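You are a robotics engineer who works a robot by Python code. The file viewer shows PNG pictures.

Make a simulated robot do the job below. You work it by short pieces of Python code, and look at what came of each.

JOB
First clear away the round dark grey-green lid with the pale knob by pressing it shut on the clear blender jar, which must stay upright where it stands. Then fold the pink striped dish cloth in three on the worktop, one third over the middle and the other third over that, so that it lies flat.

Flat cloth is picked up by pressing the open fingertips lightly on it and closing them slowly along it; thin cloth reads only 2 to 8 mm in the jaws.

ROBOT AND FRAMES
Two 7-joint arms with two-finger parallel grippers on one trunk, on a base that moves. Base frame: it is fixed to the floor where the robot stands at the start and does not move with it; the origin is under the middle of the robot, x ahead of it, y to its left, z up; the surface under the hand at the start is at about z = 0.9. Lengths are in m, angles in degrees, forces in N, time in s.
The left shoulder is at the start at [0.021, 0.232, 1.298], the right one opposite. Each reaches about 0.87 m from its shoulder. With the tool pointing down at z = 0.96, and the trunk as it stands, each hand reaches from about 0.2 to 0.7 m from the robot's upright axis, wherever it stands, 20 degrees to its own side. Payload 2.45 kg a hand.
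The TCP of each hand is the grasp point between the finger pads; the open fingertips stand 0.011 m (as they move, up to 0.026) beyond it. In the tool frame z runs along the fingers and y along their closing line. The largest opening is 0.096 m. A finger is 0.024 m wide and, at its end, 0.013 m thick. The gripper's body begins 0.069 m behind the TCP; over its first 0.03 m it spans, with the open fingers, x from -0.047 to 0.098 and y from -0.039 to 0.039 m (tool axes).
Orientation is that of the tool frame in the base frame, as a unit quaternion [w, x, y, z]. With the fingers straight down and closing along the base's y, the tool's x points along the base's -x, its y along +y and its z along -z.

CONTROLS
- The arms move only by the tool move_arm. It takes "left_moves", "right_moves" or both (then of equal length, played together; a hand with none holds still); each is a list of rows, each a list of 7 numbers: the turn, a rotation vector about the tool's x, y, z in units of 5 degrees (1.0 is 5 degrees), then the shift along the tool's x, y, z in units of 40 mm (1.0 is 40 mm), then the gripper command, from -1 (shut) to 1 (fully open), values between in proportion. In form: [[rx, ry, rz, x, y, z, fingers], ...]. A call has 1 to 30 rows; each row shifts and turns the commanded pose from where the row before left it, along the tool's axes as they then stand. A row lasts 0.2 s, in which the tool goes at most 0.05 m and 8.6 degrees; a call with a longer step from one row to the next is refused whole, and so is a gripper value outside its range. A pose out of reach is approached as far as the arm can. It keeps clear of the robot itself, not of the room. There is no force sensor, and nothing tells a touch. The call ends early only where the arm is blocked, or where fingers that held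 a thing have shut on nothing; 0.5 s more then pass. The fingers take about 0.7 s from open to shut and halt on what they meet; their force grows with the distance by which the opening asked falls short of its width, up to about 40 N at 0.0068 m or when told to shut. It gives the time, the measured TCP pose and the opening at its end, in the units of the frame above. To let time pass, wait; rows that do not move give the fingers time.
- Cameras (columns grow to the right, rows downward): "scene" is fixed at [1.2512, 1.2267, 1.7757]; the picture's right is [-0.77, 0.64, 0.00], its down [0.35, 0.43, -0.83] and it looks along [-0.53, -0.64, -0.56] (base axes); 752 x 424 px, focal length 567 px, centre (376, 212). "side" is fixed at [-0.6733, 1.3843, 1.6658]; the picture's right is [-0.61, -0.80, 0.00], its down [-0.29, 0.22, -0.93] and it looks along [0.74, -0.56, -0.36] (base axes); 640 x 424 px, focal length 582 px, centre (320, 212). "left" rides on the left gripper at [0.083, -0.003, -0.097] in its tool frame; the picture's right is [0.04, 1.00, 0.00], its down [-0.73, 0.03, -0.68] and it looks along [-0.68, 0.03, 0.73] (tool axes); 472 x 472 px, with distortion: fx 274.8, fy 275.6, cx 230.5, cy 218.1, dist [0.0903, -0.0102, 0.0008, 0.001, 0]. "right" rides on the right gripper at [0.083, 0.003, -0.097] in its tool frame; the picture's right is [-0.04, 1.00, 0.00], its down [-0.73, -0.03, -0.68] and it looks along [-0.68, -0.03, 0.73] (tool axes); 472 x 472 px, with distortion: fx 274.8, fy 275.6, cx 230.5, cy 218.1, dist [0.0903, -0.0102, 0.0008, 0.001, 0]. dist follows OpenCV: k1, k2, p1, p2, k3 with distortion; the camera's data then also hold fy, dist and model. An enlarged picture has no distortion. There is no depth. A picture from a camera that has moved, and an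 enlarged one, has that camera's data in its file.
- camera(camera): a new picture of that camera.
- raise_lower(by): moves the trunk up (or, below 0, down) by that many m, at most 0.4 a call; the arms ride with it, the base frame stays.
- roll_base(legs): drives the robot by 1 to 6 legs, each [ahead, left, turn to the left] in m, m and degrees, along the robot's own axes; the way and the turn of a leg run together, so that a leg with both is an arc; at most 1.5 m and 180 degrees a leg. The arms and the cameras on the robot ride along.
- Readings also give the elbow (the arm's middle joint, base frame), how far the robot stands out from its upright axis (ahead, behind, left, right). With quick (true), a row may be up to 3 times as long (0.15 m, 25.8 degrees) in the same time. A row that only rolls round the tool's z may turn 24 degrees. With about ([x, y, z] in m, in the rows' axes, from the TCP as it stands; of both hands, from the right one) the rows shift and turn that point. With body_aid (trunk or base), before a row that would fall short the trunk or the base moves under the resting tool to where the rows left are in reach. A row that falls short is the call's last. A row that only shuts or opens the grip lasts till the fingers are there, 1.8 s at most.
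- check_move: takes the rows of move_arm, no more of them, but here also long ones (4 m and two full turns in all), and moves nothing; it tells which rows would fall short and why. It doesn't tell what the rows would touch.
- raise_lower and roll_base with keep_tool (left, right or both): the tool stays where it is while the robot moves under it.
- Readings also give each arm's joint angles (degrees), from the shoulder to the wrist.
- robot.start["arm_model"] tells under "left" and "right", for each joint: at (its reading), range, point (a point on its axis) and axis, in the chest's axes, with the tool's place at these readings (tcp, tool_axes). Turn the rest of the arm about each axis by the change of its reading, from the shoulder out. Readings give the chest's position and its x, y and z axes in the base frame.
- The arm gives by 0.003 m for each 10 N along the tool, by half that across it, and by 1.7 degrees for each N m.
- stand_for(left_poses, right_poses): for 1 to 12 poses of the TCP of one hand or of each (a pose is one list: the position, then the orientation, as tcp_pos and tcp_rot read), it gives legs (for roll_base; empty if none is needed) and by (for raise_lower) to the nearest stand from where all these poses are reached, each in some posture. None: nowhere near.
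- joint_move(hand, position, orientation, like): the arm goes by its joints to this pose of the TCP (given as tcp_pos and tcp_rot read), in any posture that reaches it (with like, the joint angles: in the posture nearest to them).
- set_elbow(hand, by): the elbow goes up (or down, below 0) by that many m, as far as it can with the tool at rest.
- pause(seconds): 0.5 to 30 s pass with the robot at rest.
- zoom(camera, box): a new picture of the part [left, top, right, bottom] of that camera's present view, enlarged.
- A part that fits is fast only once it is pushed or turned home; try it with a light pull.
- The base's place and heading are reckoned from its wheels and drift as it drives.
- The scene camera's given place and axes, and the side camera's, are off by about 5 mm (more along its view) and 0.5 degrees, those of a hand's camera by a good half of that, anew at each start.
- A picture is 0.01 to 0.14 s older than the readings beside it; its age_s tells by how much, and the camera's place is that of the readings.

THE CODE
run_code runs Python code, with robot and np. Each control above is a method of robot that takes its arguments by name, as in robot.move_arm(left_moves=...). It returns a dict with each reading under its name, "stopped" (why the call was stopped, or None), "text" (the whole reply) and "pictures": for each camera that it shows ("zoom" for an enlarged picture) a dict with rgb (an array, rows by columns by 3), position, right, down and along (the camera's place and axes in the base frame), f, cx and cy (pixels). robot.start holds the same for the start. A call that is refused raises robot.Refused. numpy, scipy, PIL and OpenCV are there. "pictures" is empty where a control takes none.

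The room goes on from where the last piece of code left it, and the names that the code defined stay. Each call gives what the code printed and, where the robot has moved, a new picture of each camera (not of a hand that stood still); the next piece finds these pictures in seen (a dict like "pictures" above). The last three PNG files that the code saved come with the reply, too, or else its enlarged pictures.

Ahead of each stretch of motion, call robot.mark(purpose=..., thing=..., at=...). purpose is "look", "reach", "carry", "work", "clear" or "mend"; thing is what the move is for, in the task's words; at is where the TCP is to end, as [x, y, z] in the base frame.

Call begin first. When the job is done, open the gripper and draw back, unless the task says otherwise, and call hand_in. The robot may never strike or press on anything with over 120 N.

Request:
begin()

```text
The code runs in /workdir/runs/start0.
t: 0.0
left_tcp_pos: [0.2773, 0.3589, 1.2799]
left_tcp_rot: [-0.001, 0.001, 1.0, -0.001]
left_gripper_width: 0.096
left_joint angles: [11.3, 112.7, 16.0, 129.0, -55.4, 95.6, -138.2]
left_elbow: [0.0241, 0.5459, 1.4408]
right_tcp_pos: [0.5217, -0.0337, 1.3035]
right_tcp_rot: [0.0, 0.0, 1.0, -0.001]
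right_gripper_width: 0.0961
right_joint angles: [129.8, 9.8, -118.4, 70.6, -47.0, 87.1, -130.3]
right_elbow: [0.294, -0.2635, 1.5025]
trunk travel left (down, up): [-0.464, 0.102]
robot x, y, heading: [0.0022, 0.0025, 0.0]
stands out: [0.574, 0.309, 0.63, 0.341]
chest position: [0.0058, 0.0027, 1.2968]
chest axes: [[1.0, 0.0, -0.008], [0.0, 1.0, -0.0023], [0.008, 0.0023, 1.0]]
at 0 s; pictures: scene, right, left, side
```

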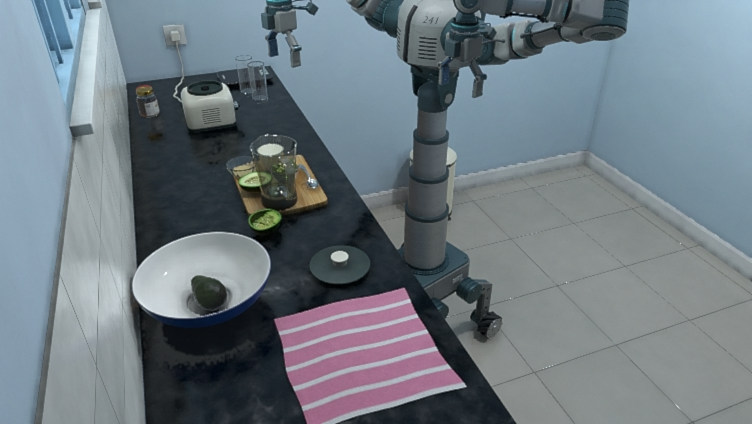

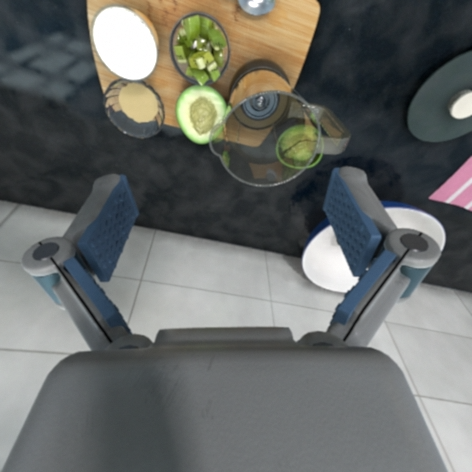

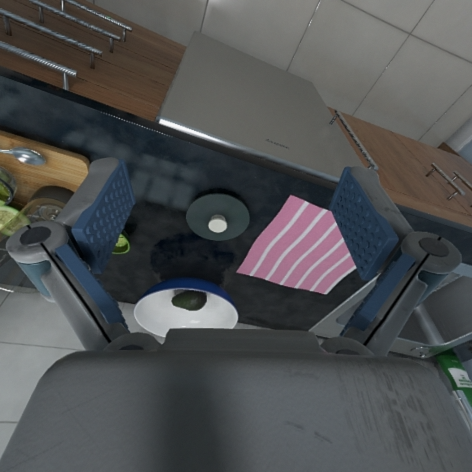

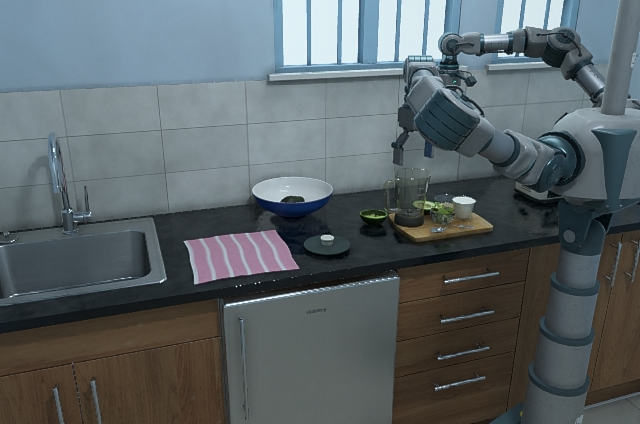

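```python
import json
print(robot.start.keys())
for k,v in robot.start.items():
    if k not in('pictures',): print(k, v)
for c,p in robot.start['pictures'].items():
    print(c,{k:v for k,v in p.items() if k!='rgb'})
z1=robot.zoom(camera='scene', box=[220,120,340,240])
z2=robot.zoom(camera='scene', box=[290,225,390,305])
z3=robot.zoom(camera='side', box=[370,150,470,250])
for z in (z1,z2,z3):
    print({k:v for k,v in z['pictures']['zoom'].items() if k!='rgb'}, z['pictures']['zoom']['rgb'].shape)
```

```text
dict_keys(['stopped', 'text', 't', 'left_tcp_pos', 'left_tcp_rot', 'left_gripper_width', 'left_joint angles', 'left_elbow', 'right_tcp_pos', 'right_tcp_rot', 'right_gripper_width', 'right_joint angles', 'right_elbow', 'trunk travel left (down, up)', 'robot x, y, heading', 'stands out', 'chest position', 'chest axes', 'pictures', 'arm_model'])
stopped None
text t: 0.0
left_tcp_pos: [0.2773, 0.3589, 1.2799]
left_tcp_rot: [-0.001, 0.001, 1.0, -0.001]
left_gripper_width: 0.096
left_joint angles: [11.3, 112.7, 16.0, 129.0, -55.4, 95.6, -138.2]
left_elbow: [0.0241, 0.5459, 1.4408]
right_tcp_pos: [0.5217, -0.0337, 1.3035]
right_tcp_rot: [0.0, 0.0, 1.0, -0.001]
right_gripper_width: 0.0961
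right_joint angles: [129.8, 9.8, -118.4, 70.6, -47.0, 87.1, -130.3]
right_elbow: [0.294, -0.2635, 1.5025]
trunk travel left (down, up): [-0.464, 0.102]
robot x, y, heading: [0.0022, 0.0025, 0.0]
stands out: [0.574, 0.309, 0.63, 0.341]
chest position: [0.0058, 0.0027, 1.2968]
chest axes: [[1.0, 0.0, -0.008], [0.0, 1.0, -0.0023], [0.008, 0.0023, 1.0]]
t 0.0
left_tcp_pos [0.2773, 0.3589, 1.2799]
left_tcp_rot [-0.001, 0.001, 1.0, -0.001]
left_gripper_width 0.096
left_joint angles [11.3, 112.7, 16.0, 129.0, -55.4, 95.6, -138.2]
left_elbow [0.0241, 0.5459, 1.4408]
right_tcp_pos [0.5217, -0.0337, 1.3035]
right_tcp_rot [0.0, 0.0, 1.0, -0.001]
right_gripper_width 0.0961
right_joint angles [129.8, 9.8, -118.4, 70.6, -47.0, 87.1, -130.3]
right_elbow [0.294, -0.2635, 1.5025]
trunk travel left (down, up) [-0.464, 0.102]
robot x, y, heading [0.0022, 0.0025, 0.0]
stands out [0.574, 0.309, 0.63, 0.341]
chest position [0.0058, 0.0027, 1.2968]
chest axes [[1.0, 0.0, -0.008], [0.0, 1.0, -0.0023], [0.008, 0.0023, 1.0]]
arm_model {'left': {'at': [11.34, 112.67, 16.03, 129.04, -55.35, 95.65, -138.16], 'range': [[-66.0, 170.0], [-23.0, 147.0], [-147.0, 147.0], [2.0, 144.0], [-164.0, 164.0], [-115.0, 115.0], [-172.0, 172.0]], 'point': [[0.0161, 0.1584, 0.0016], [0.0161, 0.2294, 0.0018], [0.0082, 0.3243, 0.0409], [0.0168, 0.5425, 0.1456], [0.1072, 0.4949, 0.1735], [0.2667, 0.3519, 0.1958], [0.2672, 0.3521, 0.1408]], 'axis': [[0.0, -1.0, -0.0023], [0.9799, -0.0004, 0.1995], [0.0769, -0.9219, -0.3798], [0.4476, 0.3723, -0.813], [-0.7404, 0.6641, -0.1035], [0.667, 0.745, 0.0091], [-0.0099, -0.0034, 0.9999]], 'slides': [False, False, False, False, False, False, False], 'tcp': [0.2687, 0.3526, -0.0108], 'tool_axes': [[-1.0, 0.0, -0.0099], [0.0, 1.0, 0.0034], [0.0099, 0.0034, -0.9999]]}, 'right': {'at':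 [129.85, 9.8, -118.38, 70.64, -46.99, 87.13, -130.31], 'range': [[-66.0, 170.0], [-23.0, 147.0], [-147.0, 147.0], [2.0, 144.0], [-164.0, 164.0], [-115.0, 115.0], [-172.0, 172.0]], 'point': [[0.0161, -0.1644, 0.0009], [0.0161, -0.2353, 0.0007], [0.0938, -0.253, 0.0659], [0.2879, -0.2678, 0.21], [0.3709, -0.2043, 0.2267], [0.5102, -0.0402, 0.2179], [0.5108, -0.04, 0.1629]], 'axis': [[0.0, -1.0, -0.0023], [0.643, 0.0018, -0.7659], [0.7547, -0.1716, 0.6332], [-0.5038, 0.4667, 0.7269], [0.6466, 0.7617, -0.0408], [-0.7625, 0.647, -0.0054], [0.0101, 0.0035, -0.9999]], 'slides': [False, False, False, False, False, False, False], 'tcp': [0.5123, -0.0395, 0.0113], 'tool_axes': [[-0.9999, 0.0001, -0.0101], [0.0, 1.0, 0.0035], [0.0101, 0.0035, -0.9999]]}}
scene {'position': array([1.2512, 1.2267, 1.7757]), 'right': array([-0.7705,  0.6375,  0.    ]), 'down': array([ 0.3545,  0.4284, -0.8311]), 'along': array([-0.5298, -0.6404, -0.5561]), 'f': 567.0, 'cx': 376.0, 'cy': 212.0, 'age_s': 0.074}
right {'position': array([ 0.438 , -0.0303,  1.3981]), 'right': array([ 4.000e-02,  9.992e-01, -3.000e-04]), 'down': array([ 0.7345, -0.0292,  0.678 ]), 'along': array([ 0.6775, -0.0274, -0.735 ]), 'f': 274.8, 'cx': 230.5, 'cy': 218.1, 'fy': 275.6, 'dist': array([ 0.0903, -0.0102,  0.0008,  0.001 ,  0.    ]), 'model': 'radial', 'age_s': 0.041}
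left {'position': array([0.1954, 0.3551, 1.3763]), 'right': array([-4.000e-02,  9.992e-01, -7.000e-04]), 'down': array([0.7347, 0.0299, 0.6776]), 'along': array([ 0.6771,  0.0266, -0.7353]), 'f': 274.8, 'cx': 230.5, 'cy': 218.1, 'fy': 275.6, 'dist': array([ 0.0903, -0.0102,  0.0008,  0.001 ,  0.    ]), 'model': 'radial', 'age_s': 0.044}
side {'position': array([-0.6733,  1.3843,  1.6658]), 'right': array([-0.606 , -0.7955,  0.    ]), 'down': array([-0.2882,  0.2196, -0.9321]), 'along': array([ 0.7414, -0.5648, -0.3623]), 'f': 582.5, 'cx': 320.0, 'cy': 212.0, 'age_s': 0.085}
{'position': array([1.2512, 1.2267, 1.7757]), 'right': array([-0.7705,  0.6375,  0.    ]), 'down': array([ 0.3545,  0.4284, -0.8311]), 'along': array([-0.5298, -0.6404, -0.5561]), 'f': 2003.4, 'cx': 715.2, 'cy': 325.1, 'age_s': 0.074} (424, 752, 3)
{'position': array([1.2512, 1.2267, 1.7757]), 'right': array([-0.7705,  0.6375,  0.    ]), 'down': array([ 0.3545,  0.4284, -0.8311]), 'along': array([-0.5298, -0.6404, -0.5561]), 'f': 3005.0, 'cx': 566.8, 'cy': -68.9, 'age_s': 0.074} (424, 752, 3)
{'position': array([-0.6733,  1.3843,  1.6658]), 'right': array([-0.606 , -0.7955,  0.    ]), 'down': array([-0.2882,  0.2196, -0.9321]), 'along': array([ 0.7414, -0.5648, -0.3623]), 'f': 2469.7, 'cx': -104.0, 'cy': 262.9, 'age_s': 0.085} (424, 640, 3)
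at 0 s; pictures: 002_zoom.png, 003_zoom.png, 004_zoom.png
```

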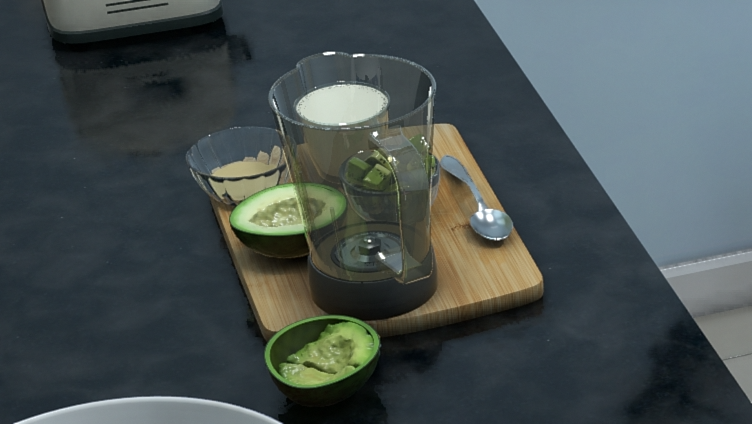

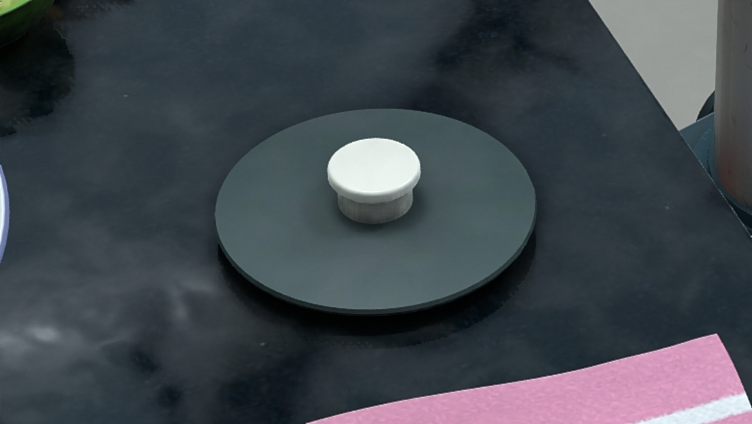

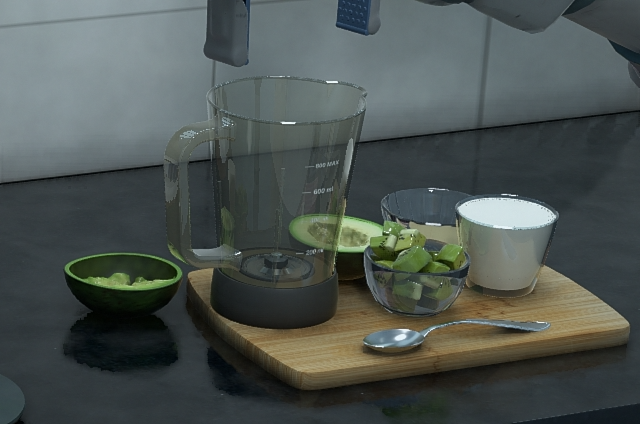

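```python
from PIL import Image, ImageDraw
import cv2, os
Z={}
def zoom(name,cam,box):
    r=robot.zoom(camera=cam, box=box); Z[name]=r['pictures']['zoom']; 
    print(name,{k:(v.tolist() if hasattr(v,'tolist') else v) for k,v in Z[name].items() if k!='rgb'}); return Z[name]
Z['sc_jar']=z1['pictures']['zoom'];Z['sc_lid']=z2['pictures']['zoom'];Z['si_jar']=z3['pictures']['zoom']
zoom('si_lid','side',[290,220,365,270])
zoom('r_jar','right',[195,45,355,205])
zoom('l_lid','left',[175,175,260,260])
print(os.listdir('.'))
```

```text
si_lid {'position': [-0.6733, 1.3843, 1.6658], 'right': [-0.606, -0.7955, 0.0], 'down': [-0.2882, 0.2196, -0.9321], 'along': [0.7414, -0.5648, -0.3623], 'f': 4939.3, 'cx': 256.4, 'cy': -67.8, 'age_s': 0.085}
r_jar {'position': [0.438, -0.0303, 1.3981], 'right': [0.04, 0.9992, -0.0003], 'down': [0.7345, -0.0292, 0.678], 'along': [0.6775, -0.0274, -0.735], 'f': 822.5, 'cx': 106.1, 'cy': 505.5, 'age_s': 0.041}
l_lid {'position': [0.1954, 0.3551, 1.3763], 'right': [-0.04, 0.9992, -0.0007], 'down': [0.7347, 0.0299, 0.6776], 'along': [0.6771, 0.0266, -0.7353], 'f': 1529.9, 'cx': 308.0, 'cy': 239.2, 'age_s': 0.044}
['now.json', '.link', '.new', '.mark', '.shown', 'printed.txt', 'pics']
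at 0 s; pictures: 005_zoom.png, 006_zoom.png, 007_zoom.png
```

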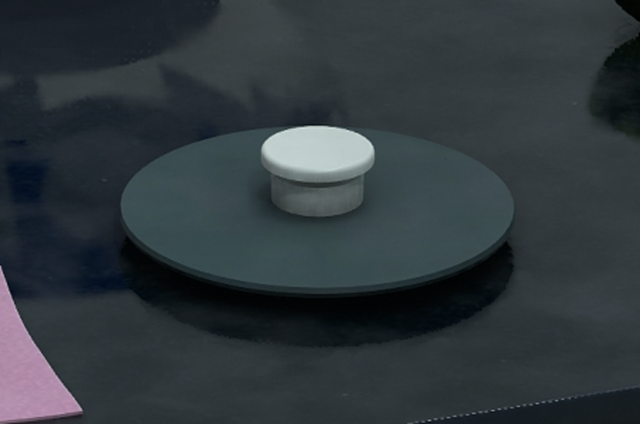

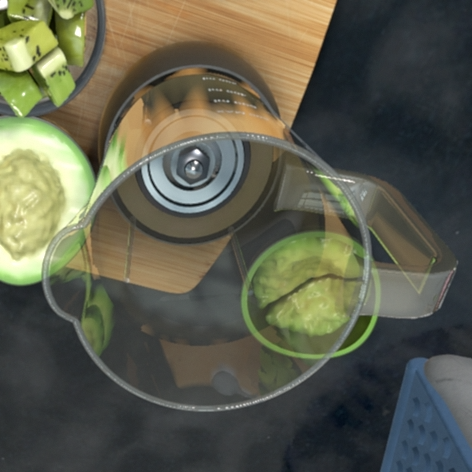

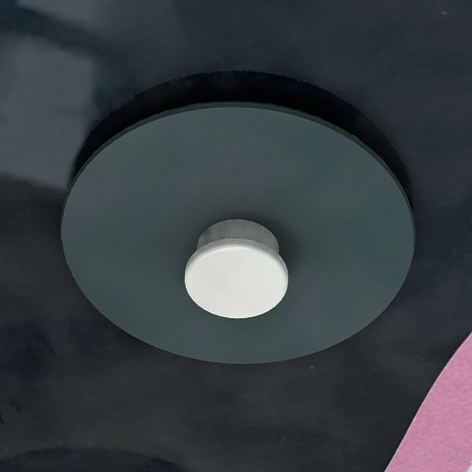

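```python
from scipy.optimize import least_squares
from scipy.spatial.transform import Rotation as Rot
def ray(p,u,v):
    fy=p.get('fy',p['f'])
    if 'dist' in p and p['dist'] is not None:
        K=np.array([[p['f'],0,p['cx']],[0,fy,p['cy']],[0,0,1]])
        x,y=cv2.undistortPoints(np.array([[[u,v]]],float),K,np.array(p['dist'],float))[0,0]
    else:
        x=(u-p['cx'])/p['f']; y=(v-p['cy'])/fy
    d=np.array(p['along'])+x*np.array(p['right'])+y*np.array(p['down'])
    return np.array(p['position'],float), d/np.linalg.norm(d)
def proj(p,X):
    X=np.atleast_2d(X)-np.array(p['position'])
    M=np.array([p['right'],p['down'],p['along']]).T
    c=np.linalg.solve(M,X.T).T
    x=c[:,0]/c[:,2]; y=c[:,1]/c[:,2]
    if 'dist' in p and p['dist'] is not None:
        k1,k2,p1,p2,k3=p['dist']; r2=x*x+y*y; f=1+k1*r2+k2*r2*r2+k3*r2**3
        x,y=x*f+2*p1*x*y+p2*(r2+2*x*x), y*f+p1*(r2+2*y*y)+2*p2*x*y
    return np.stack([p['cx']+p['f']*x,p['cy']+p.get('fy',p['f'])*y],1)
def onz(p,u,v,z):
    o,d=ray(p,u,v); return o+d*(z-o[2])/d[2]
def tri(obs):
    A=np.zeros((3,3));b=np.zeros(3)
    rs=[ray(*o) for o in obs]
    for o,d in rs:
        M=np.eye(3)-np.outer(d,d);A+=M;b+=M@o
    X=np.linalg.solve(A,b)
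    return X,[np.round((np.eye(3)-np.outer(d,d))@(X-o),4) for o,d in rs]
np.set_printoptions(precision=4,suppress=True)
print('knob top',tri([(Z['sc_lid'],374,166),(Z['si_lid'],318,149),(Z['l_lid'],236.5,282)]))
print('knob top',tri([(Z['sc_lid'],374,166),(Z['si_lid'],318,149)]))
print('knob top',tri([(Z['sc_lid'],374,166),(Z['l_lid'],236.5,282)]))
print('knob top',tri([(Z['si_lid'],318,149),(Z['l_lid'],236.5,282)]))
def circfit(p,pts,z):
    P=np.array([onz(p,u,v,z)[:2] for u,v in pts])
    A=np.c_[2*P,np.ones(len(P))];s=np.linalg.lstsq(A,(P**2).sum(1),rcond=None)[0]
    r=np.sqrt(s[2]+s[0]**2+s[1]**2)
    return s[:2],r,np.std(np.linalg.norm(P-s[:2],axis=1))
lidpts={'sc_lid':[(215.5,212),(376,108.5),(536.5,203),(376,309.5),(260,143),(490,136)],'si_lid':[(121,203),(514.5,207),(318,288.5),(200,141),(440,144)],'l_lid':[(62,232),(414.5,238),(238,364),(236,106.5)]}
for z in (0.91,0.92,0.93):
    for k,v in lidpts.items(): print(z,k,circfit(Z[k],v,z))
rimpts={'r_jar':[(225,135),(368,272),(210,409),(300,153),(330,353),(110,375),(120,181),(160,149),(350,207),(275,396)],
'sc_jar':[(270,97),(435,85),(350,127),(400,60),(300,121),(412,113),(283,75)],
'si_jar':[(207,96),(285,77),(288,123),(230,114),(340,119),(240,81),(330,81)]}
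for z in (1.06,1.07,1.08,1.09,1.1):
    for k,v in rimpts.items(): print(z,k,circfit(Z[k],v,z))
```

```text
knob top (array([0.6378, 0.3476, 0.9295]), [array([ 0.0016,  0.0011, -0.0023]), array([-0.0048, -0.0057, -0.0006]), array([0.0032, 0.0046, 0.003 ])])
knob top (array([0.6397, 0.3532, 0.9339]), [array([ 0.0003,  0.0021, -0.0024]), array([-0.0003, -0.0021,  0.0024])])
knob top (array([0.6334, 0.3429, 0.928 ]), [array([-0.0001,  0.0002, -0.0001]), array([ 0.0001, -0.0002,  0.0001])])
knob top (array([0.6463, 0.3451, 0.9222]), [array([-0.0038, -0.0023, -0.0037]), array([0.0038, 0.0023, 0.0037])])
0.91 sc_lid (array([0.6366, 0.3471]), np.float64(0.07269696415889158), np.float64(0.00034148798184086346))
0.91 si_lid (array([0.6389, 0.3563]), np.float64(0.07276900758171584), np.float64(7.56429207891848e-05))
0.91 l_lid (array([0.6294, 0.3433]), np.float64(0.07288251559148162), np.float64(0.00019212932739976542))
0.92 sc_lid (array([0.6437, 0.3573]), np.float64(0.07185721639224164), np.float64(0.0003375433360994019))
0.92 si_lid (array([0.6215, 0.3699]), np.float64(0.07180619986034088), np.float64(7.46420882832918e-05))
0.92 l_lid (array([0.6201, 0.3435]), np.float64(0.07131951933174469), np.float64(0.00018800903300990638))
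0.93 sc_lid (array([0.6508, 0.3674]), np.float64(0.07101746862559366), np.float64(0.0003335986903578657))
0.93 si_lid (array([0.6041, 0.3835]), np.float64(0.07084339213896393), np.float64(7.364125577752044e-05))
0.93 l_lid (array([0.6108, 0.3438]), np.float64(0.06975652307201134), np.float64(0.00018388873862003197))
1.06 r_jar (array([0.6195, 0.0119]), np.float64(0.06642045361181251), np.float64(0.0008275846315334312))
1.06 sc_jar (array([ 0.5768, -0.0317]), np.float64(0.0625595029319888), np.float64(0.0015499465870063964))
1.06 si_jar (array([ 0.6658, -0.0377]), np.float64(0.06365827676227327), np.float64(0.0020027485094286828))
1.07 r_jar (array([0.6141, 0.0107]), np.float64(0.06445593265316417), np.float64(0.000803107120988225))
1.07 sc_jar (array([ 0.5863, -0.0141]), np.float64(0.06168540061353013), np.float64(0.001528290214406039))
1.07 si_jar (array([ 0.6437, -0.0142]), np.float64(0.06260746334592575), np.float64(0.0019696889434096822))
1.08 r_jar (array([0.6088, 0.0094]), np.float64(0.062491411694516504), np.float64(0.0007786296104430223))
1.08 sc_jar (array([0.5957, 0.0035]), np.float64(0.0608112982950712), np.float64(0.0015066338418057003))
1.08 si_jar (array([0.6216, 0.0093]), np.float64(0.06155664992957796), np.float64(0.0019366293773907175))
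1.09 r_jar (array([0.6034, 0.0082]), np.float64(0.06052689073587509), np.float64(0.0007541520998978171))
1.09 sc_jar (array([0.6051, 0.0211]), np.float64(0.05993719597661532), np.float64(0.0014849774692053572))
1.09 si_jar (array([0.5995, 0.0328]), np.float64(0.0605058365132327), np.float64(0.0019035698113718275))
1.1 r_jar (array([0.598 , 0.0069]), np.float64(0.05856236977723087), np.float64(0.000729674589352612))
1.1 sc_jar (array([0.6145, 0.0387]), np.float64(0.05906309365815557), np.float64(0.0014633210966050153))
1.1 si_jar (array([0.5774, 0.0562]), np.float64(0.05945502309688923), np.float64(0.0018705102453529176))
at 0 s; pictures: none, as the robot has not moved
```

```python
zoom('sc_cloth','scene',[260,275,490,424])
zoom('si_cloth','side',[170,210,320,300])
zoom('l_cloth','left',[225,175,375,325])
S=robot.start['pictures']
for z in (0.89,0.9):
    print(z)
    for uv in [(275,319),(404,288),(467,387)]: print('scene',uv,onz(S['scene'],*uv,z))
    for uv in [(184,241),(275,230),(299,268),(194,284)]: print('side',uv,onz(S['side'],*uv,z))
    for uv in [(290,195),(236,272),(326,293)]: print('left',uv,onz(S['left'],*uv,z))
    for uv in [(270,68),(360,196),(515,423)]: print('scene edge',uv,onz(S['scene'],*uv,z))
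    for uv in [(0,322),(240,286),(550,235)]: print('side edge',uv,onz(S['side'],*uv,z))
```

```text
sc_cloth {'position': [1.2512, 1.2267, 1.7757], 'right': [-0.7705, 0.6375, 0.0], 'down': [0.3545, 0.4284, -0.8311], 'along': [-0.5298, -0.6404, -0.5561], 'f': 1613.4, 'cx': 378.8, 'cy': -179.3, 'age_s': 0.074}
si_cloth {'position': [-0.6733, 1.3843, 1.6658], 'right': [-0.606, -0.7955, 0.0], 'down': [-0.2882, 0.2196, -0.9321], 'along': [0.7414, -0.5648, -0.3623], 'f': 2485.2, 'cx': 640.0, 'cy': 28.5, 'age_s': 0.085}
l_cloth {'position': [0.1954, 0.3551, 1.3763], 'right': [-0.04, 0.9992, -0.0007], 'down': [0.7347, 0.0299, 0.6776], 'along': [0.6771, 0.0266, -0.7353], 'f': 876.3, 'cx': 20.1, 'cy': 136.7, 'age_s': 0.044}
0.89
scene (275, 319) [0.8466 0.3905 0.89  ]
scene (404, 288) [0.5608 0.4949 0.89  ]
scene (467, 387) [0.6582 0.7843 0.89  ]
side (184, 241) [0.9754 0.6855 0.89  ]
side (275, 230) [0.8726 0.3993 0.89  ]
side (299, 268) [0.5894 0.5002 0.89  ]
side (194, 284) [0.6863 0.7903 0.89  ]
left (290, 195) [0.5682 0.502  0.89  ]
left (236, 272) [0.8559 0.3973 0.89  ]
left (326, 293) [0.949  0.6844 0.89  ]
scene edge (270, 68) [ 0.0298 -1.0025  0.89  ]
scene edge (360, 196) [0.3898 0.1118 0.89  ]
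scene edge (515, 423) [0.6507 0.8944 0.89  ]
side edge (0, 322) [0.7965 1.2599 0.89  ]
side edge (240, 286) [0.5984 0.6941 0.89  ]
side edge (550, 235) [ 0.2806 -0.3073  0.89  ]
0.9
scene (275, 319) [0.8512 0.3999 0.9   ]
scene (404, 288) [0.5686 0.5032 0.9   ]
scene (467, 387) [0.6649 0.7893 0.9   ]
side (184, 241) [0.9541 0.6945 0.9   ]
side (275, 230) [0.8526 0.412  0.9   ]
side (299, 268) [0.5731 0.5116 0.9   ]
side (194, 284) [0.6688 0.798  0.9   ]
left (290, 195) [0.5606 0.499  0.9   ]
left (236, 272) [0.8423 0.3964 0.9   ]
left (326, 293) [0.9335 0.6776 0.9   ]
scene edge (270, 68) [ 0.0436 -0.9773  0.9   ]
scene edge (360, 196) [0.3995 0.1244 0.9   ]
scene edge (515, 423) [0.6574 0.8981 0.9   ]
side edge (0, 322) [0.7776 1.2615 0.9   ]
side edge (240, 286) [0.582 0.703 0.9  ]
side edge (550, 235) [ 0.2683 -0.2855  0.9   ]
at 0 s; pictures: 008_zoom.png, 009_zoom.png, 010_zoom.png
```

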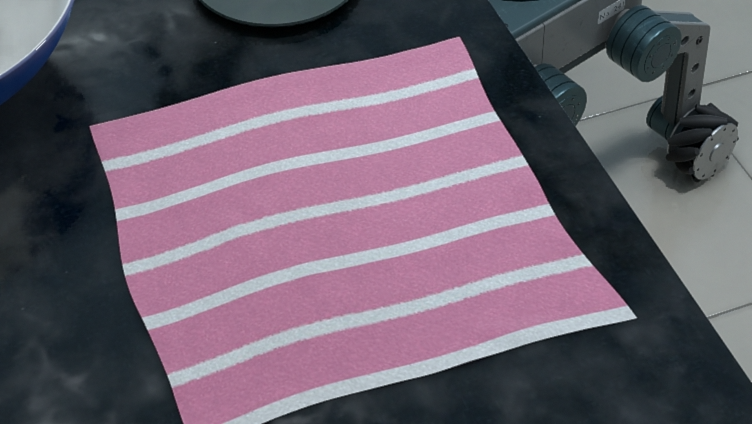

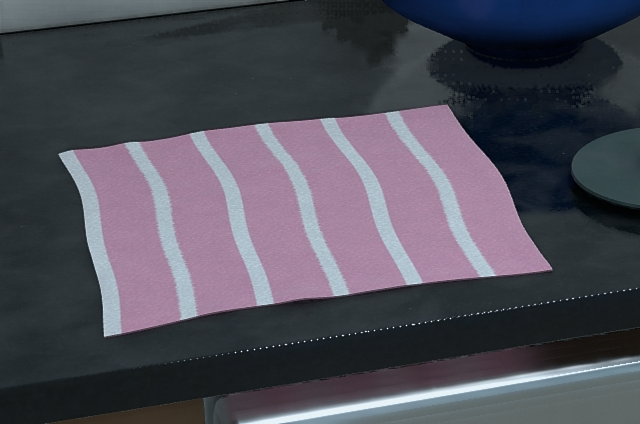

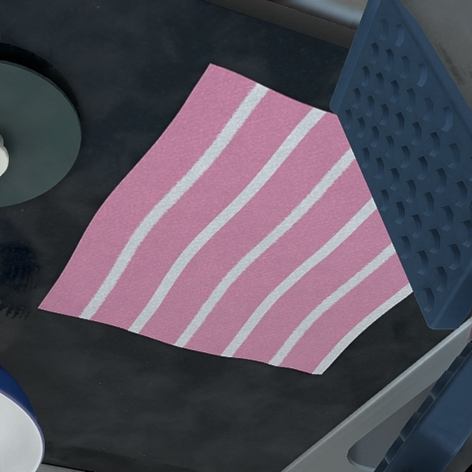

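```python
zoom('sc_base','scene',[380,220,540,350])
zoom('si_front','side',[180,240,640,424])
zoom('l_front','left',[100,0,400,220])
```

```text
sc_base {'position': [1.2512, 1.2267, 1.7757], 'right': [-0.7705, 0.6375, 0.0], 'down': [0.3545, 0.4284, -0.8311], 'along': [-0.5298, -0.6404, -0.5561], 'f': 1849.3, 'cx': 102.0, 'cy': -26.1, 'age_s': 0.074}
si_front {'position': [-0.6733, 1.3843, 1.6658], 'right': [-0.606, -0.7955, 0.0], 'down': [-0.2882, 0.2196, -0.9321], 'along': [0.7414, -0.5648, -0.3623], 'f': 810.4, 'cx': 194.8, 'cy': 129.0, 'age_s': 0.085}
l_front {'position': [0.1954, 0.3551, 1.3763], 'right': [-0.04, 0.9992, -0.0007], 'down': [0.7347, 0.0299, 0.6776], 'along': [0.6771, 0.0266, -0.7353], 'f': 443.6, 'cx': 207.0, 'cy': 385.3, 'age_s': 0.044}
at 0 s; pictures: 011_zoom.png, 012_zoom.png, 013_zoom.png
```

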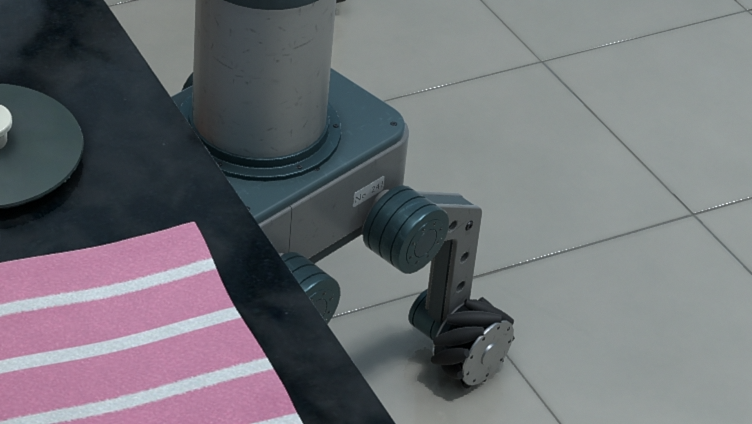

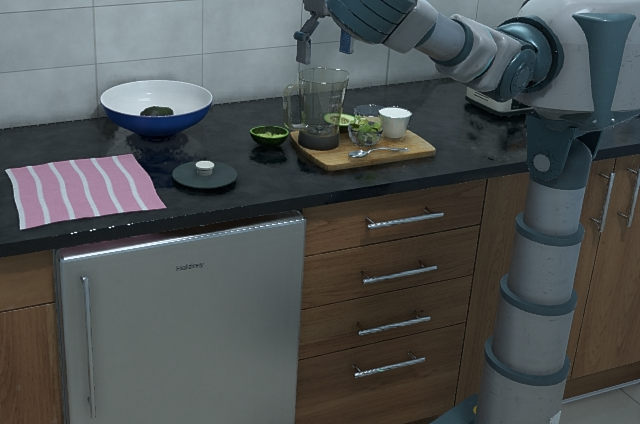

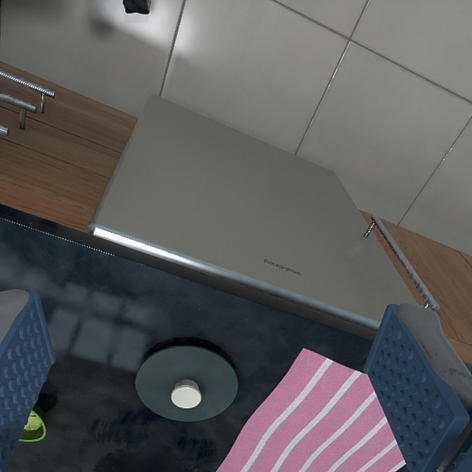

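```python
TH=np.radians(-18.1)
U=np.array([np.cos(TH),np.sin(TH),0]);V=np.array([-np.sin(TH),np.cos(TH),0]);W=np.array([0,0,1.])
def uv(X): X=np.asarray(X); return np.stack([X@U,X@V,X@W],-1)
def xyz(u,v,z): return u*U+v*V+z*W
for n,o in dict(corner=[(Z['l_front'],90,229),(Z['si_front'],304,218)],htop=[(Z['l_front'],435,305),(Z['si_front'],85,275)],hbot=[(Z['l_front'],374,217),(Z['si_front'],92,417)]).items():
    X,r=tri(o);print(n,uv(X),r)
print('rear wheel',onz(Z['sc_base'],488,353,0.06),'front wheel',onz(Z['l_front'],137,13,0.06),onz(Z['l_front'],150,12,0.06))
for z in (0.03,0.06,0.1): print('fridge bottom',uv(onz(Z['l_front'],151,96,z)),uv(onz(Z['l_front'],335,172,z)))
def Rtool(yaw_deg):
    # fingers down; yaw 0: tool x = -x base
    return Rot.from_euler('z',yaw_deg,degrees=True)*Rot.from_matrix(np.diag([-1,1,-1.]))
def q(R): x,y,z,w=R.as_quat(); return [w,x,y,z]
def Rq(qq): return Rot.from_quat([qq[1],qq[2],qq[3],qq[0]])
def pose(p,R): return [float(a) for a in list(p)+q(R)]
R0=Rtool(-18.1)
print(robot.stand_for(left_poses=[pose([0.633,0.345,0.925],Rtool(0)),pose([0.607,0.009,1.11],Rtool(0)),pose([0.607,0.009,1.16],Rtool(0))])['text'])
print(robot.stand_for(right_poses=[pose([0.633,0.345,0.925],R0),pose([0.607,0.009,1.11],R0),pose([0.607,0.009,1.16],R0)])['text'])
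print(robot.stand_for(left_poses=[pose(xyz(0.66,0.92,0.91),Rtool(-18.1-90)),pose(xyz(0.40,0.92,0.91),Rtool(-18.1-90))],right_poses=[pose(xyz(0.66,0.68,0.91),Rtool(-18.1+90)),pose(xyz(0.40,0.68,0.91),Rtool(-18.1+90))])['text'])
```

```text
corner [0.3503 0.3485 0.8347] [array([0.0067, 0.0053, 0.0016]), array([-0.0067, -0.0053, -0.0016])]
htop [0.3009 0.8499 0.8133] [array([0.007 , 0.0042, 0.0069]), array([-0.007 , -0.0042, -0.0069])]
hbot [0.3018 0.8534 0.4701] [array([0.0053, 0.0036, 0.0035]), array([-0.0053, -0.0036, -0.0035])]
rear wheel [-0.2082  0.2359  0.06  ] front wheel [0.2628 0.1974 0.06  ] [0.2599 0.2271 0.06  ]
fridge bottom [0.3384 0.341  0.03  ] [0.3335 0.8837 0.03  ]
fridge bottom [0.3325 0.3422 0.06  ] [0.3278 0.8729 0.06  ]
fridge bottom [0.3247 0.3439 0.1   ] [0.3201 0.8584 0.1   ]
legs: [[0.075, 0.0, 0.0], [0.0, 0.0, -15.0]]
by: 0.0
legs: [[0.15, 0.375, 0.0]]
by: 0.0
legs: [[0.3, 0.75, 0.0], [0.0, 0.0, -15.0]]
by: -0.3
at 0 s; pictures: scene, side
```

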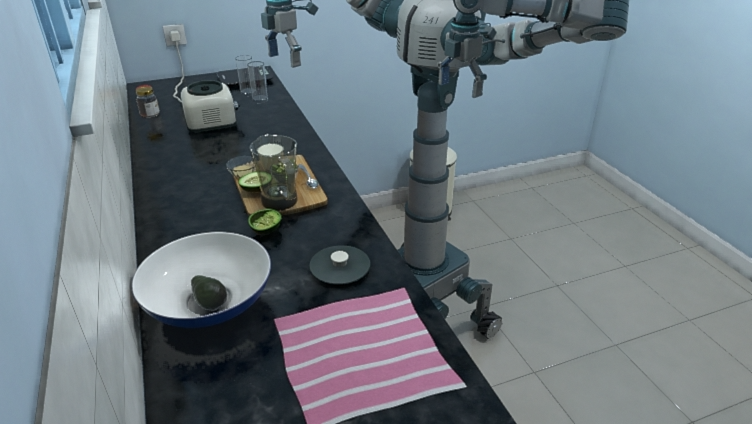

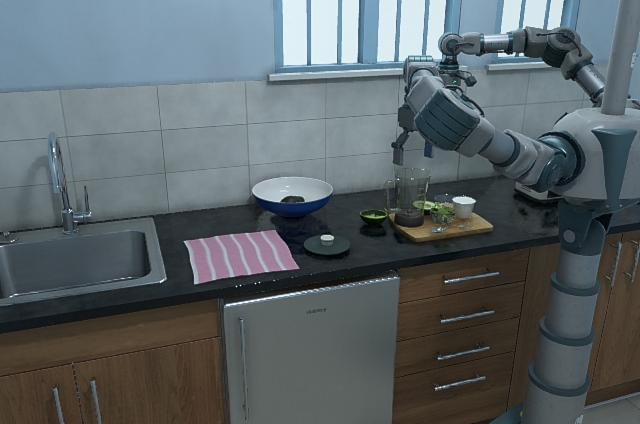

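```python
# reference pictures before any motion
zoom('sc_rim0','scene',[232,122,316,192])
zoom('si_rim0','side',[365,155,455,225])
def arc_leg(cur,tu,tv,th):
    d=xyz(tu,tv,0)[:2]-np.array(cur[:2]); dth=np.radians(th-cur[2]); m=np.radians(cur[2])+dth/2
    s=np.sinc(dth/2/np.pi)
    return [float((np.cos(m)*d[0]+np.sin(m)*d[1])/s),float((-np.sin(m)*d[0]+np.cos(m)*d[1])/s),float(th-cur[2])]
leg=arc_leg(robot.start['robot x, y, heading'],0.015,0.40,-18.1);print(leg)
robot.mark(purpose='reach',thing='round dark grey-green lid with the pale knob',at=[float(a) for a in xyz(0.535,0.364,1.30)])
r=robot.roll_base(legs=[leg]);print(r['text']);last=r
```

```text
sc_rim0 {'position': [1.2512, 1.2267, 1.7757], 'right': [-0.7705, 0.6375, 0.0], 'down': [0.3545, 0.4284, -0.8311], 'along': [-0.5298, -0.6404, -0.5561], 'f': 3434.3, 'cx': 993.8, 'cy': 545.1, 'age_s': 0.074}
si_rim0 {'position': [-0.6733, 1.3843, 1.6658], 'right': [-0.606, -0.7955, 0.0], 'down': [-0.2882, 0.2196, -0.9321], 'along': [0.7414, -0.5648, -0.3623], 'f': 3528.1, 'cx': -225.1, 'cy': 345.3, 'age_s': 0.085}
[0.07626917343112632, 0.3914719760998595, -18.1]
t: 3.1
left_tcp_pos: [0.5083, 0.6327, 1.2795]
left_tcp_rot: [-0.001, 0.149, 0.989, -0.003]
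left_gripper_width: 0.096
left_joint angles: [11.5, 112.4, 15.9, 128.9, -55.4, 95.8, -138.3]
left_elbow: [0.318, 0.8862, 1.4382]
right_tcp_pos: [0.6235, 0.1866, 1.3015]
right_tcp_rot: [-0.001, 0.15, 0.989, -0.002]
right_gripper_width: 0.0961
right_joint angles: [129.8, 9.5, -118.3, 70.3, -47.0, 87.3, -130.3]
right_elbow: [0.3389, 0.0317, 1.5068]
trunk travel left (down, up): [-0.464, 0.102]
robot x, y, heading: [0.1361, 0.3771, -17.2]
stands out: [0.575, 0.307, 0.631, 0.339]
chest position: [0.142, 0.3717, 1.2966]
chest axes: [[0.955, -0.2965, -0.008], [0.2965, 0.955, -0.003], [0.0086, 0.0005, 1.0]]
at 3 s; pictures: scene, right, left, side, 018_zoom.png, 019_zoom.png
```

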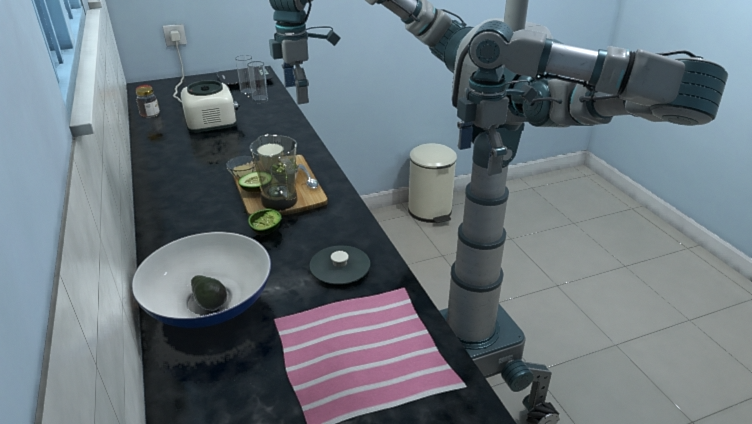

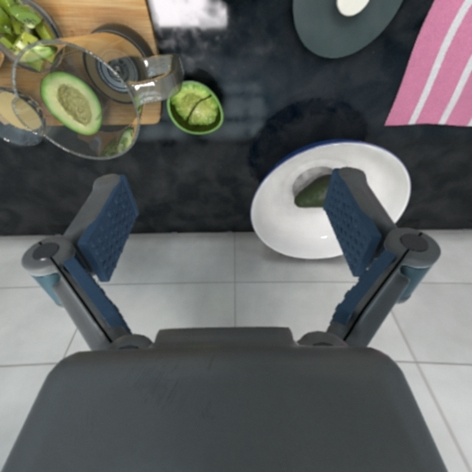

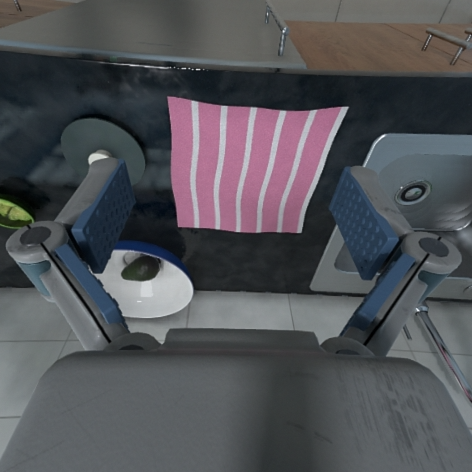

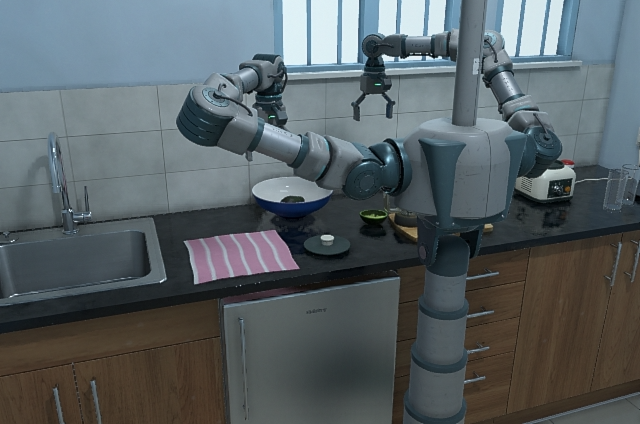

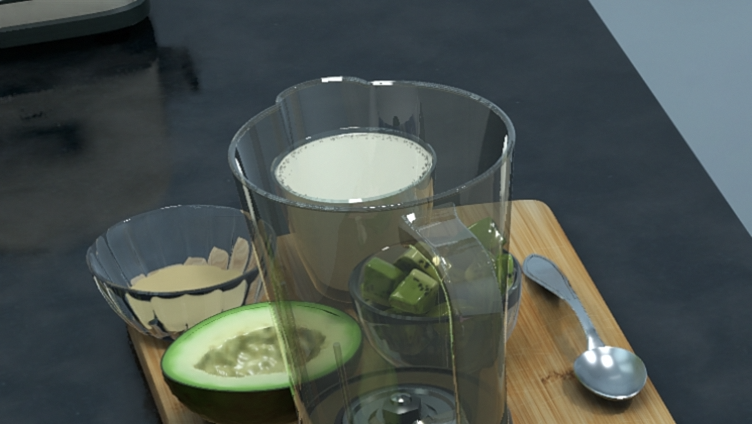

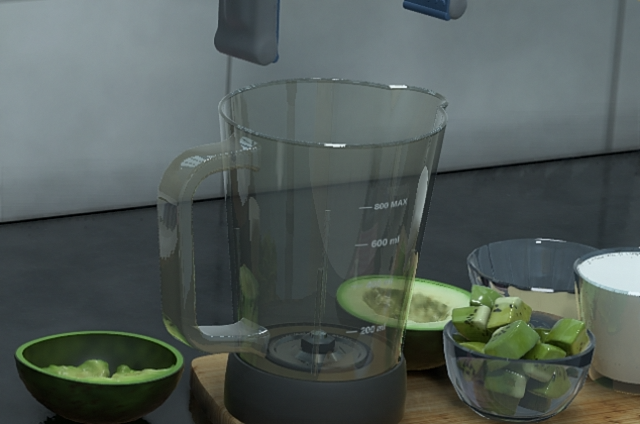

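```python
S1=dict(seen)
zoom('l_lid1','left',[50,105,160,215])
zoom('r_jar1','right',[0,20,160,180])
zoom('r_lid1','right',[280,0,420,140])
zoom('l_cloth1','left',[155,65,360,270])
```

```text
l_lid1 {'position': [0.4295, 0.654, 1.3768], 'right': [0.258, 0.9662, -0.0049], 'down': [0.711, -0.1865, 0.678], 'along': [0.6541, -0.1784, -0.735], 'f': 1204.5, 'cx': 770.8, 'cy': 485.4, 'age_s': 0.051}
r_jar1 {'position': [0.5469, 0.2152, 1.3988], 'right': [0.3341, 0.9425, -0.0036], 'down': [0.6934, -0.2432, 0.6782], 'along': [0.6384, -0.2292, -0.7348], 'f': 846.7, 'cx': 677.8, 'cy': 583.5, 'age_s': 0.048}
r_lid1 {'position': [0.5469, 0.2152, 1.3988], 'right': [0.3341, 0.9425, -0.0036], 'down': [0.6934, -0.2432, 0.6782], 'along': [0.6384, -0.2292, -0.7348], 'f': 965.8, 'cx': -165.4, 'cy': 731.6, 'age_s': 0.048}
l_cloth1 {'position': [0.4295, 0.654, 1.3768], 'right': [0.258, 0.9662, -0.0049], 'down': [0.711, -0.1865, 0.678], 'along': [0.6541, -0.1784, -0.735], 'f': 643.7, 'cx': 175.2, 'cy': 349.9, 'age_s': 0.051}
at 3 s; pictures: 023_zoom.png, 024_zoom.png, 025_zoom.png
```

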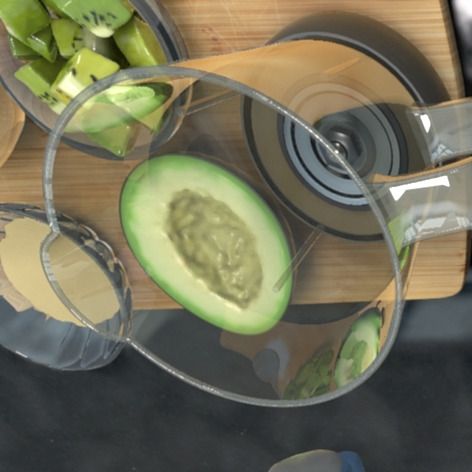

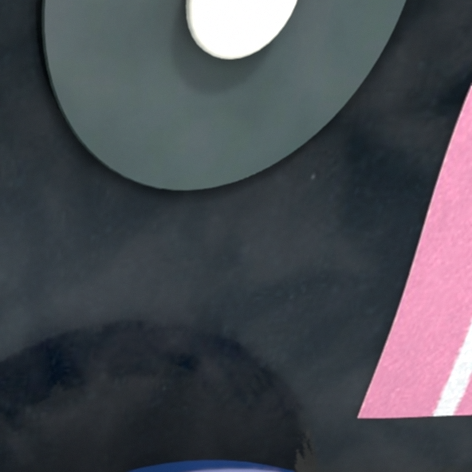

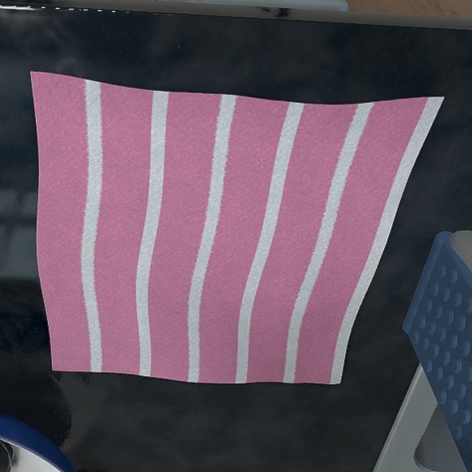

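```python
def circle(c,r,n=72): 
    a=np.linspace(0,2*np.pi,n,endpoint=False); return np.array(c)+r*np.stack([np.cos(a),np.sin(a),0*a],1)
def overlay(p,sets,name,s=2,crop=None):
    im=Image.fromarray(p['rgb']).resize((p['rgb'].shape[1]*s,p['rgb'].shape[0]*s),Image.BICUBIC);d=ImageDraw.Draw(im)
    cols=['red','yellow','cyan','lime','magenta','orange']
    for i,P in enumerate(sets):
        for x,y in proj(p,P):
            x*=s;y*=s; d.ellipse([x-1.2,y-1.2,x+1.2,y+1.2],fill=cols[i%6])
    if crop: im=im.crop([c*s for c in crop])
    if name: im.save(name)
    return im
rimpts={'r_jar':[(225,132),(372,272),(210,412),(302,150),(333,356),(108,378),(118,178),(159,146),(353,205),(276,399)],
'r_jar1':[(44,180),(59,116),(100,79),(150,66),(200,71),(260,92),(320,135),(370,195),(398,255),(403,295),(390,352),(350,391),(290,407),(230,398),(170,373),(135,349)],
'sc_rim0':[(228,157),(516,136),(355,210),(420,82),(480,98),(270,198),(450,196),(500,168),(245,122)],
'si_rim0':[(218,107),(320,78),(335,149),(260,137),(410,144),(250,85),(380,82)]}
for z in (1.075,1.08,1.085,1.09):
    for k,v in rimpts.items(): print(z,k,circfit(Z[k],v,z))
lidpts['r_lid1']=[(44,20),(55,95),(100,160),(185,190),(280,163),(350,100),(404,5)]
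for z in (0.905,0.91,0.915):
    for k,v in lidpts.items(): print(z,k,circfit(Z[k],v,z))
cl={'A':[(Z['sc_cloth'],460,37),(Z['si_cloth'],552,269),(Z['l_cloth'],210.5,64),(Z['l_cloth1'],31,71.5)],
'B':[(Z['sc_cloth'],89.5,126.5),(Z['si_cloth'],447.5,105),(Z['l_cloth'],38,308),(Z['l_cloth1'],52,370.5),(Z['r_lid1'],358,418)],
'C':[(Z['si_cloth'],58,153),(Z['l_cloth'],320,375),(Z['l_cloth1'],340.5,383.5)],
'D':[(Z['sc_cloth'],637,317),(Z['si_cloth'],105,335),(Z['l_cloth1'],444,97)]}
for k,o in cl.items():
    print(k,tri(o)[0],[onz(*a,0.9)[:2] for a in o])
c,rr,_=circfit(Z['r_jar1'],rimpts['r_jar1'],1.083)
overlay(Z['r_jar1'],[circle([*c,1.083],rr)],'o1.png');overlay(Z['r_jar'],[circle([*c,1.083],rr)],'o2.png');overlay(Z['l_lid1'],[circle([0.633,0.345,0.912],0.0725)],'o3.png')
```

```text
1.075 r_jar (array([0.6118, 0.0102]), np.float64(0.06506531311096476), np.float64(0.0007923537376185198))
1.075 r_jar1 (array([0.6111, 0.0084]), np.float64(0.06477491239605869), np.float64(0.0002984480565147796))
1.075 sc_rim0 (array([ 0.592 , -0.0035]), np.float64(0.06317201251329105), np.float64(0.000755067778217444))
1.075 si_rim0 (array([ 0.6311, -0.0025]), np.float64(0.06597203199781483), np.float64(0.0005625625535011952))
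1.08 r_jar (array([0.6092, 0.0095]), np.float64(0.06405842185267288), np.float64(0.0007800919960892854))
1.08 r_jar1 (array([0.6101, 0.0116]), np.float64(0.06377468212434718), np.float64(0.00029383953186198127))
1.08 sc_rim0 (array([0.5967, 0.0053]), np.float64(0.06272123463036412), np.float64(0.0007496798248977983))
1.08 si_rim0 (array([0.6201, 0.0092]), np.float64(0.06541370403574935), np.float64(0.0005578015298595383))
1.085 r_jar (array([0.6065, 0.0089]), np.float64(0.06305153059437642), np.float64(0.0007678302545600523))
1.085 r_jar1 (array([0.6092, 0.0148]), np.float64(0.06277445185263804), np.float64(0.0002892310072091951))
1.085 sc_rim0 (array([0.6014, 0.0141]), np.float64(0.062270456747436156), np.float64(0.0007442918715781408))
1.085 si_rim0 (array([0.6091, 0.0209]), np.float64(0.06485537607368132), np.float64(0.0005530405062178405))
1.09 r_jar (array([0.6038, 0.0083]), np.float64(0.06204463933608132), np.float64(0.0007555685130308335))
1.09 r_jar1 (array([0.6082, 0.0179]), np.float64(0.06177422158092336), np.float64(0.000284622482556397))
1.09 sc_rim0 (array([0.6061, 0.0228]), np.float64(0.061819678864510404), np.float64(0.0007389039182584919))
1.09 si_rim0 (array([0.598 , 0.0327]), np.float64(0.06429704811161038), np.float64(0.0005482794825762015))
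0.905 sc_lid (array([0.633, 0.342]), np.float64(0.07311683804221879), np.float64(0.00034346030471164336))
0.905 si_lid (array([0.6475, 0.3495]), np.float64(0.07325041144240593), np.float64(7.614333704197848e-05))
0.905 l_lid (array([0.634 , 0.3432]), np.float64(0.0736640137213489), np.float64(0.00019418947459472227))
0.905 r_lid1 (array([0.6414, 0.3495]), np.float64(0.07400645516319941), np.float64(0.0003629215820725921))
0.91 sc_lid (array([0.6366, 0.3471]), np.float64(0.07269696415889158), np.float64(0.00034148798184086346))
0.91 si_lid (array([0.6389, 0.3563]), np.float64(0.07276900758171584), np.float64(7.56429207891848e-05))
0.91 l_lid (array([0.6294, 0.3433]), np.float64(0.07288251559148162), np.float64(0.00019212932739976542))
0.91 r_lid1 (array([0.6404, 0.3481]), np.float64(0.07325709859005938), np.float64(0.0003592467989410336))
0.915 sc_lid (array([0.6401, 0.3522]), np.float64(0.07227709027556589), np.float64(0.00033951565897011164))
0.915 si_lid (array([0.6302, 0.3631]), np.float64(0.07228760372103343), np.float64(7.51425045361989e-05))
0.915 l_lid (array([0.6247, 0.3434]), np.float64(0.0721010174616137), np.float64(0.00019006918020484618))
0.915 r_lid1 (array([0.6395, 0.3467]), np.float64(0.07250774201692073), np.float64(0.0003555720158094645))
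A [0.5672 0.5059 0.8973] [array([0.5676, 0.504 ]), array([0.5705, 0.5121]), array([0.5609, 0.5002]), array([0.5636, 0.5082])]
B [0.8554 0.4028 0.8966] [array([0.8531, 0.4002]), array([0.8534, 0.412 ]), array([0.8432, 0.3969]), array([0.8495, 0.4068]), array([0.8567, 0.4031])]
C [0.9595 0.6923 0.891 ] [array([0.9536, 0.6962]), array([0.9412, 0.6806]), array([0.9448, 0.6948])]
D [0.6633 0.7943 0.9012] [array([0.6643, 0.7881]), array([0.6686, 0.7963]), array([0.6588, 0.7958])]
at 3 s; pictures: o1.png, o2.png, o3.png
```

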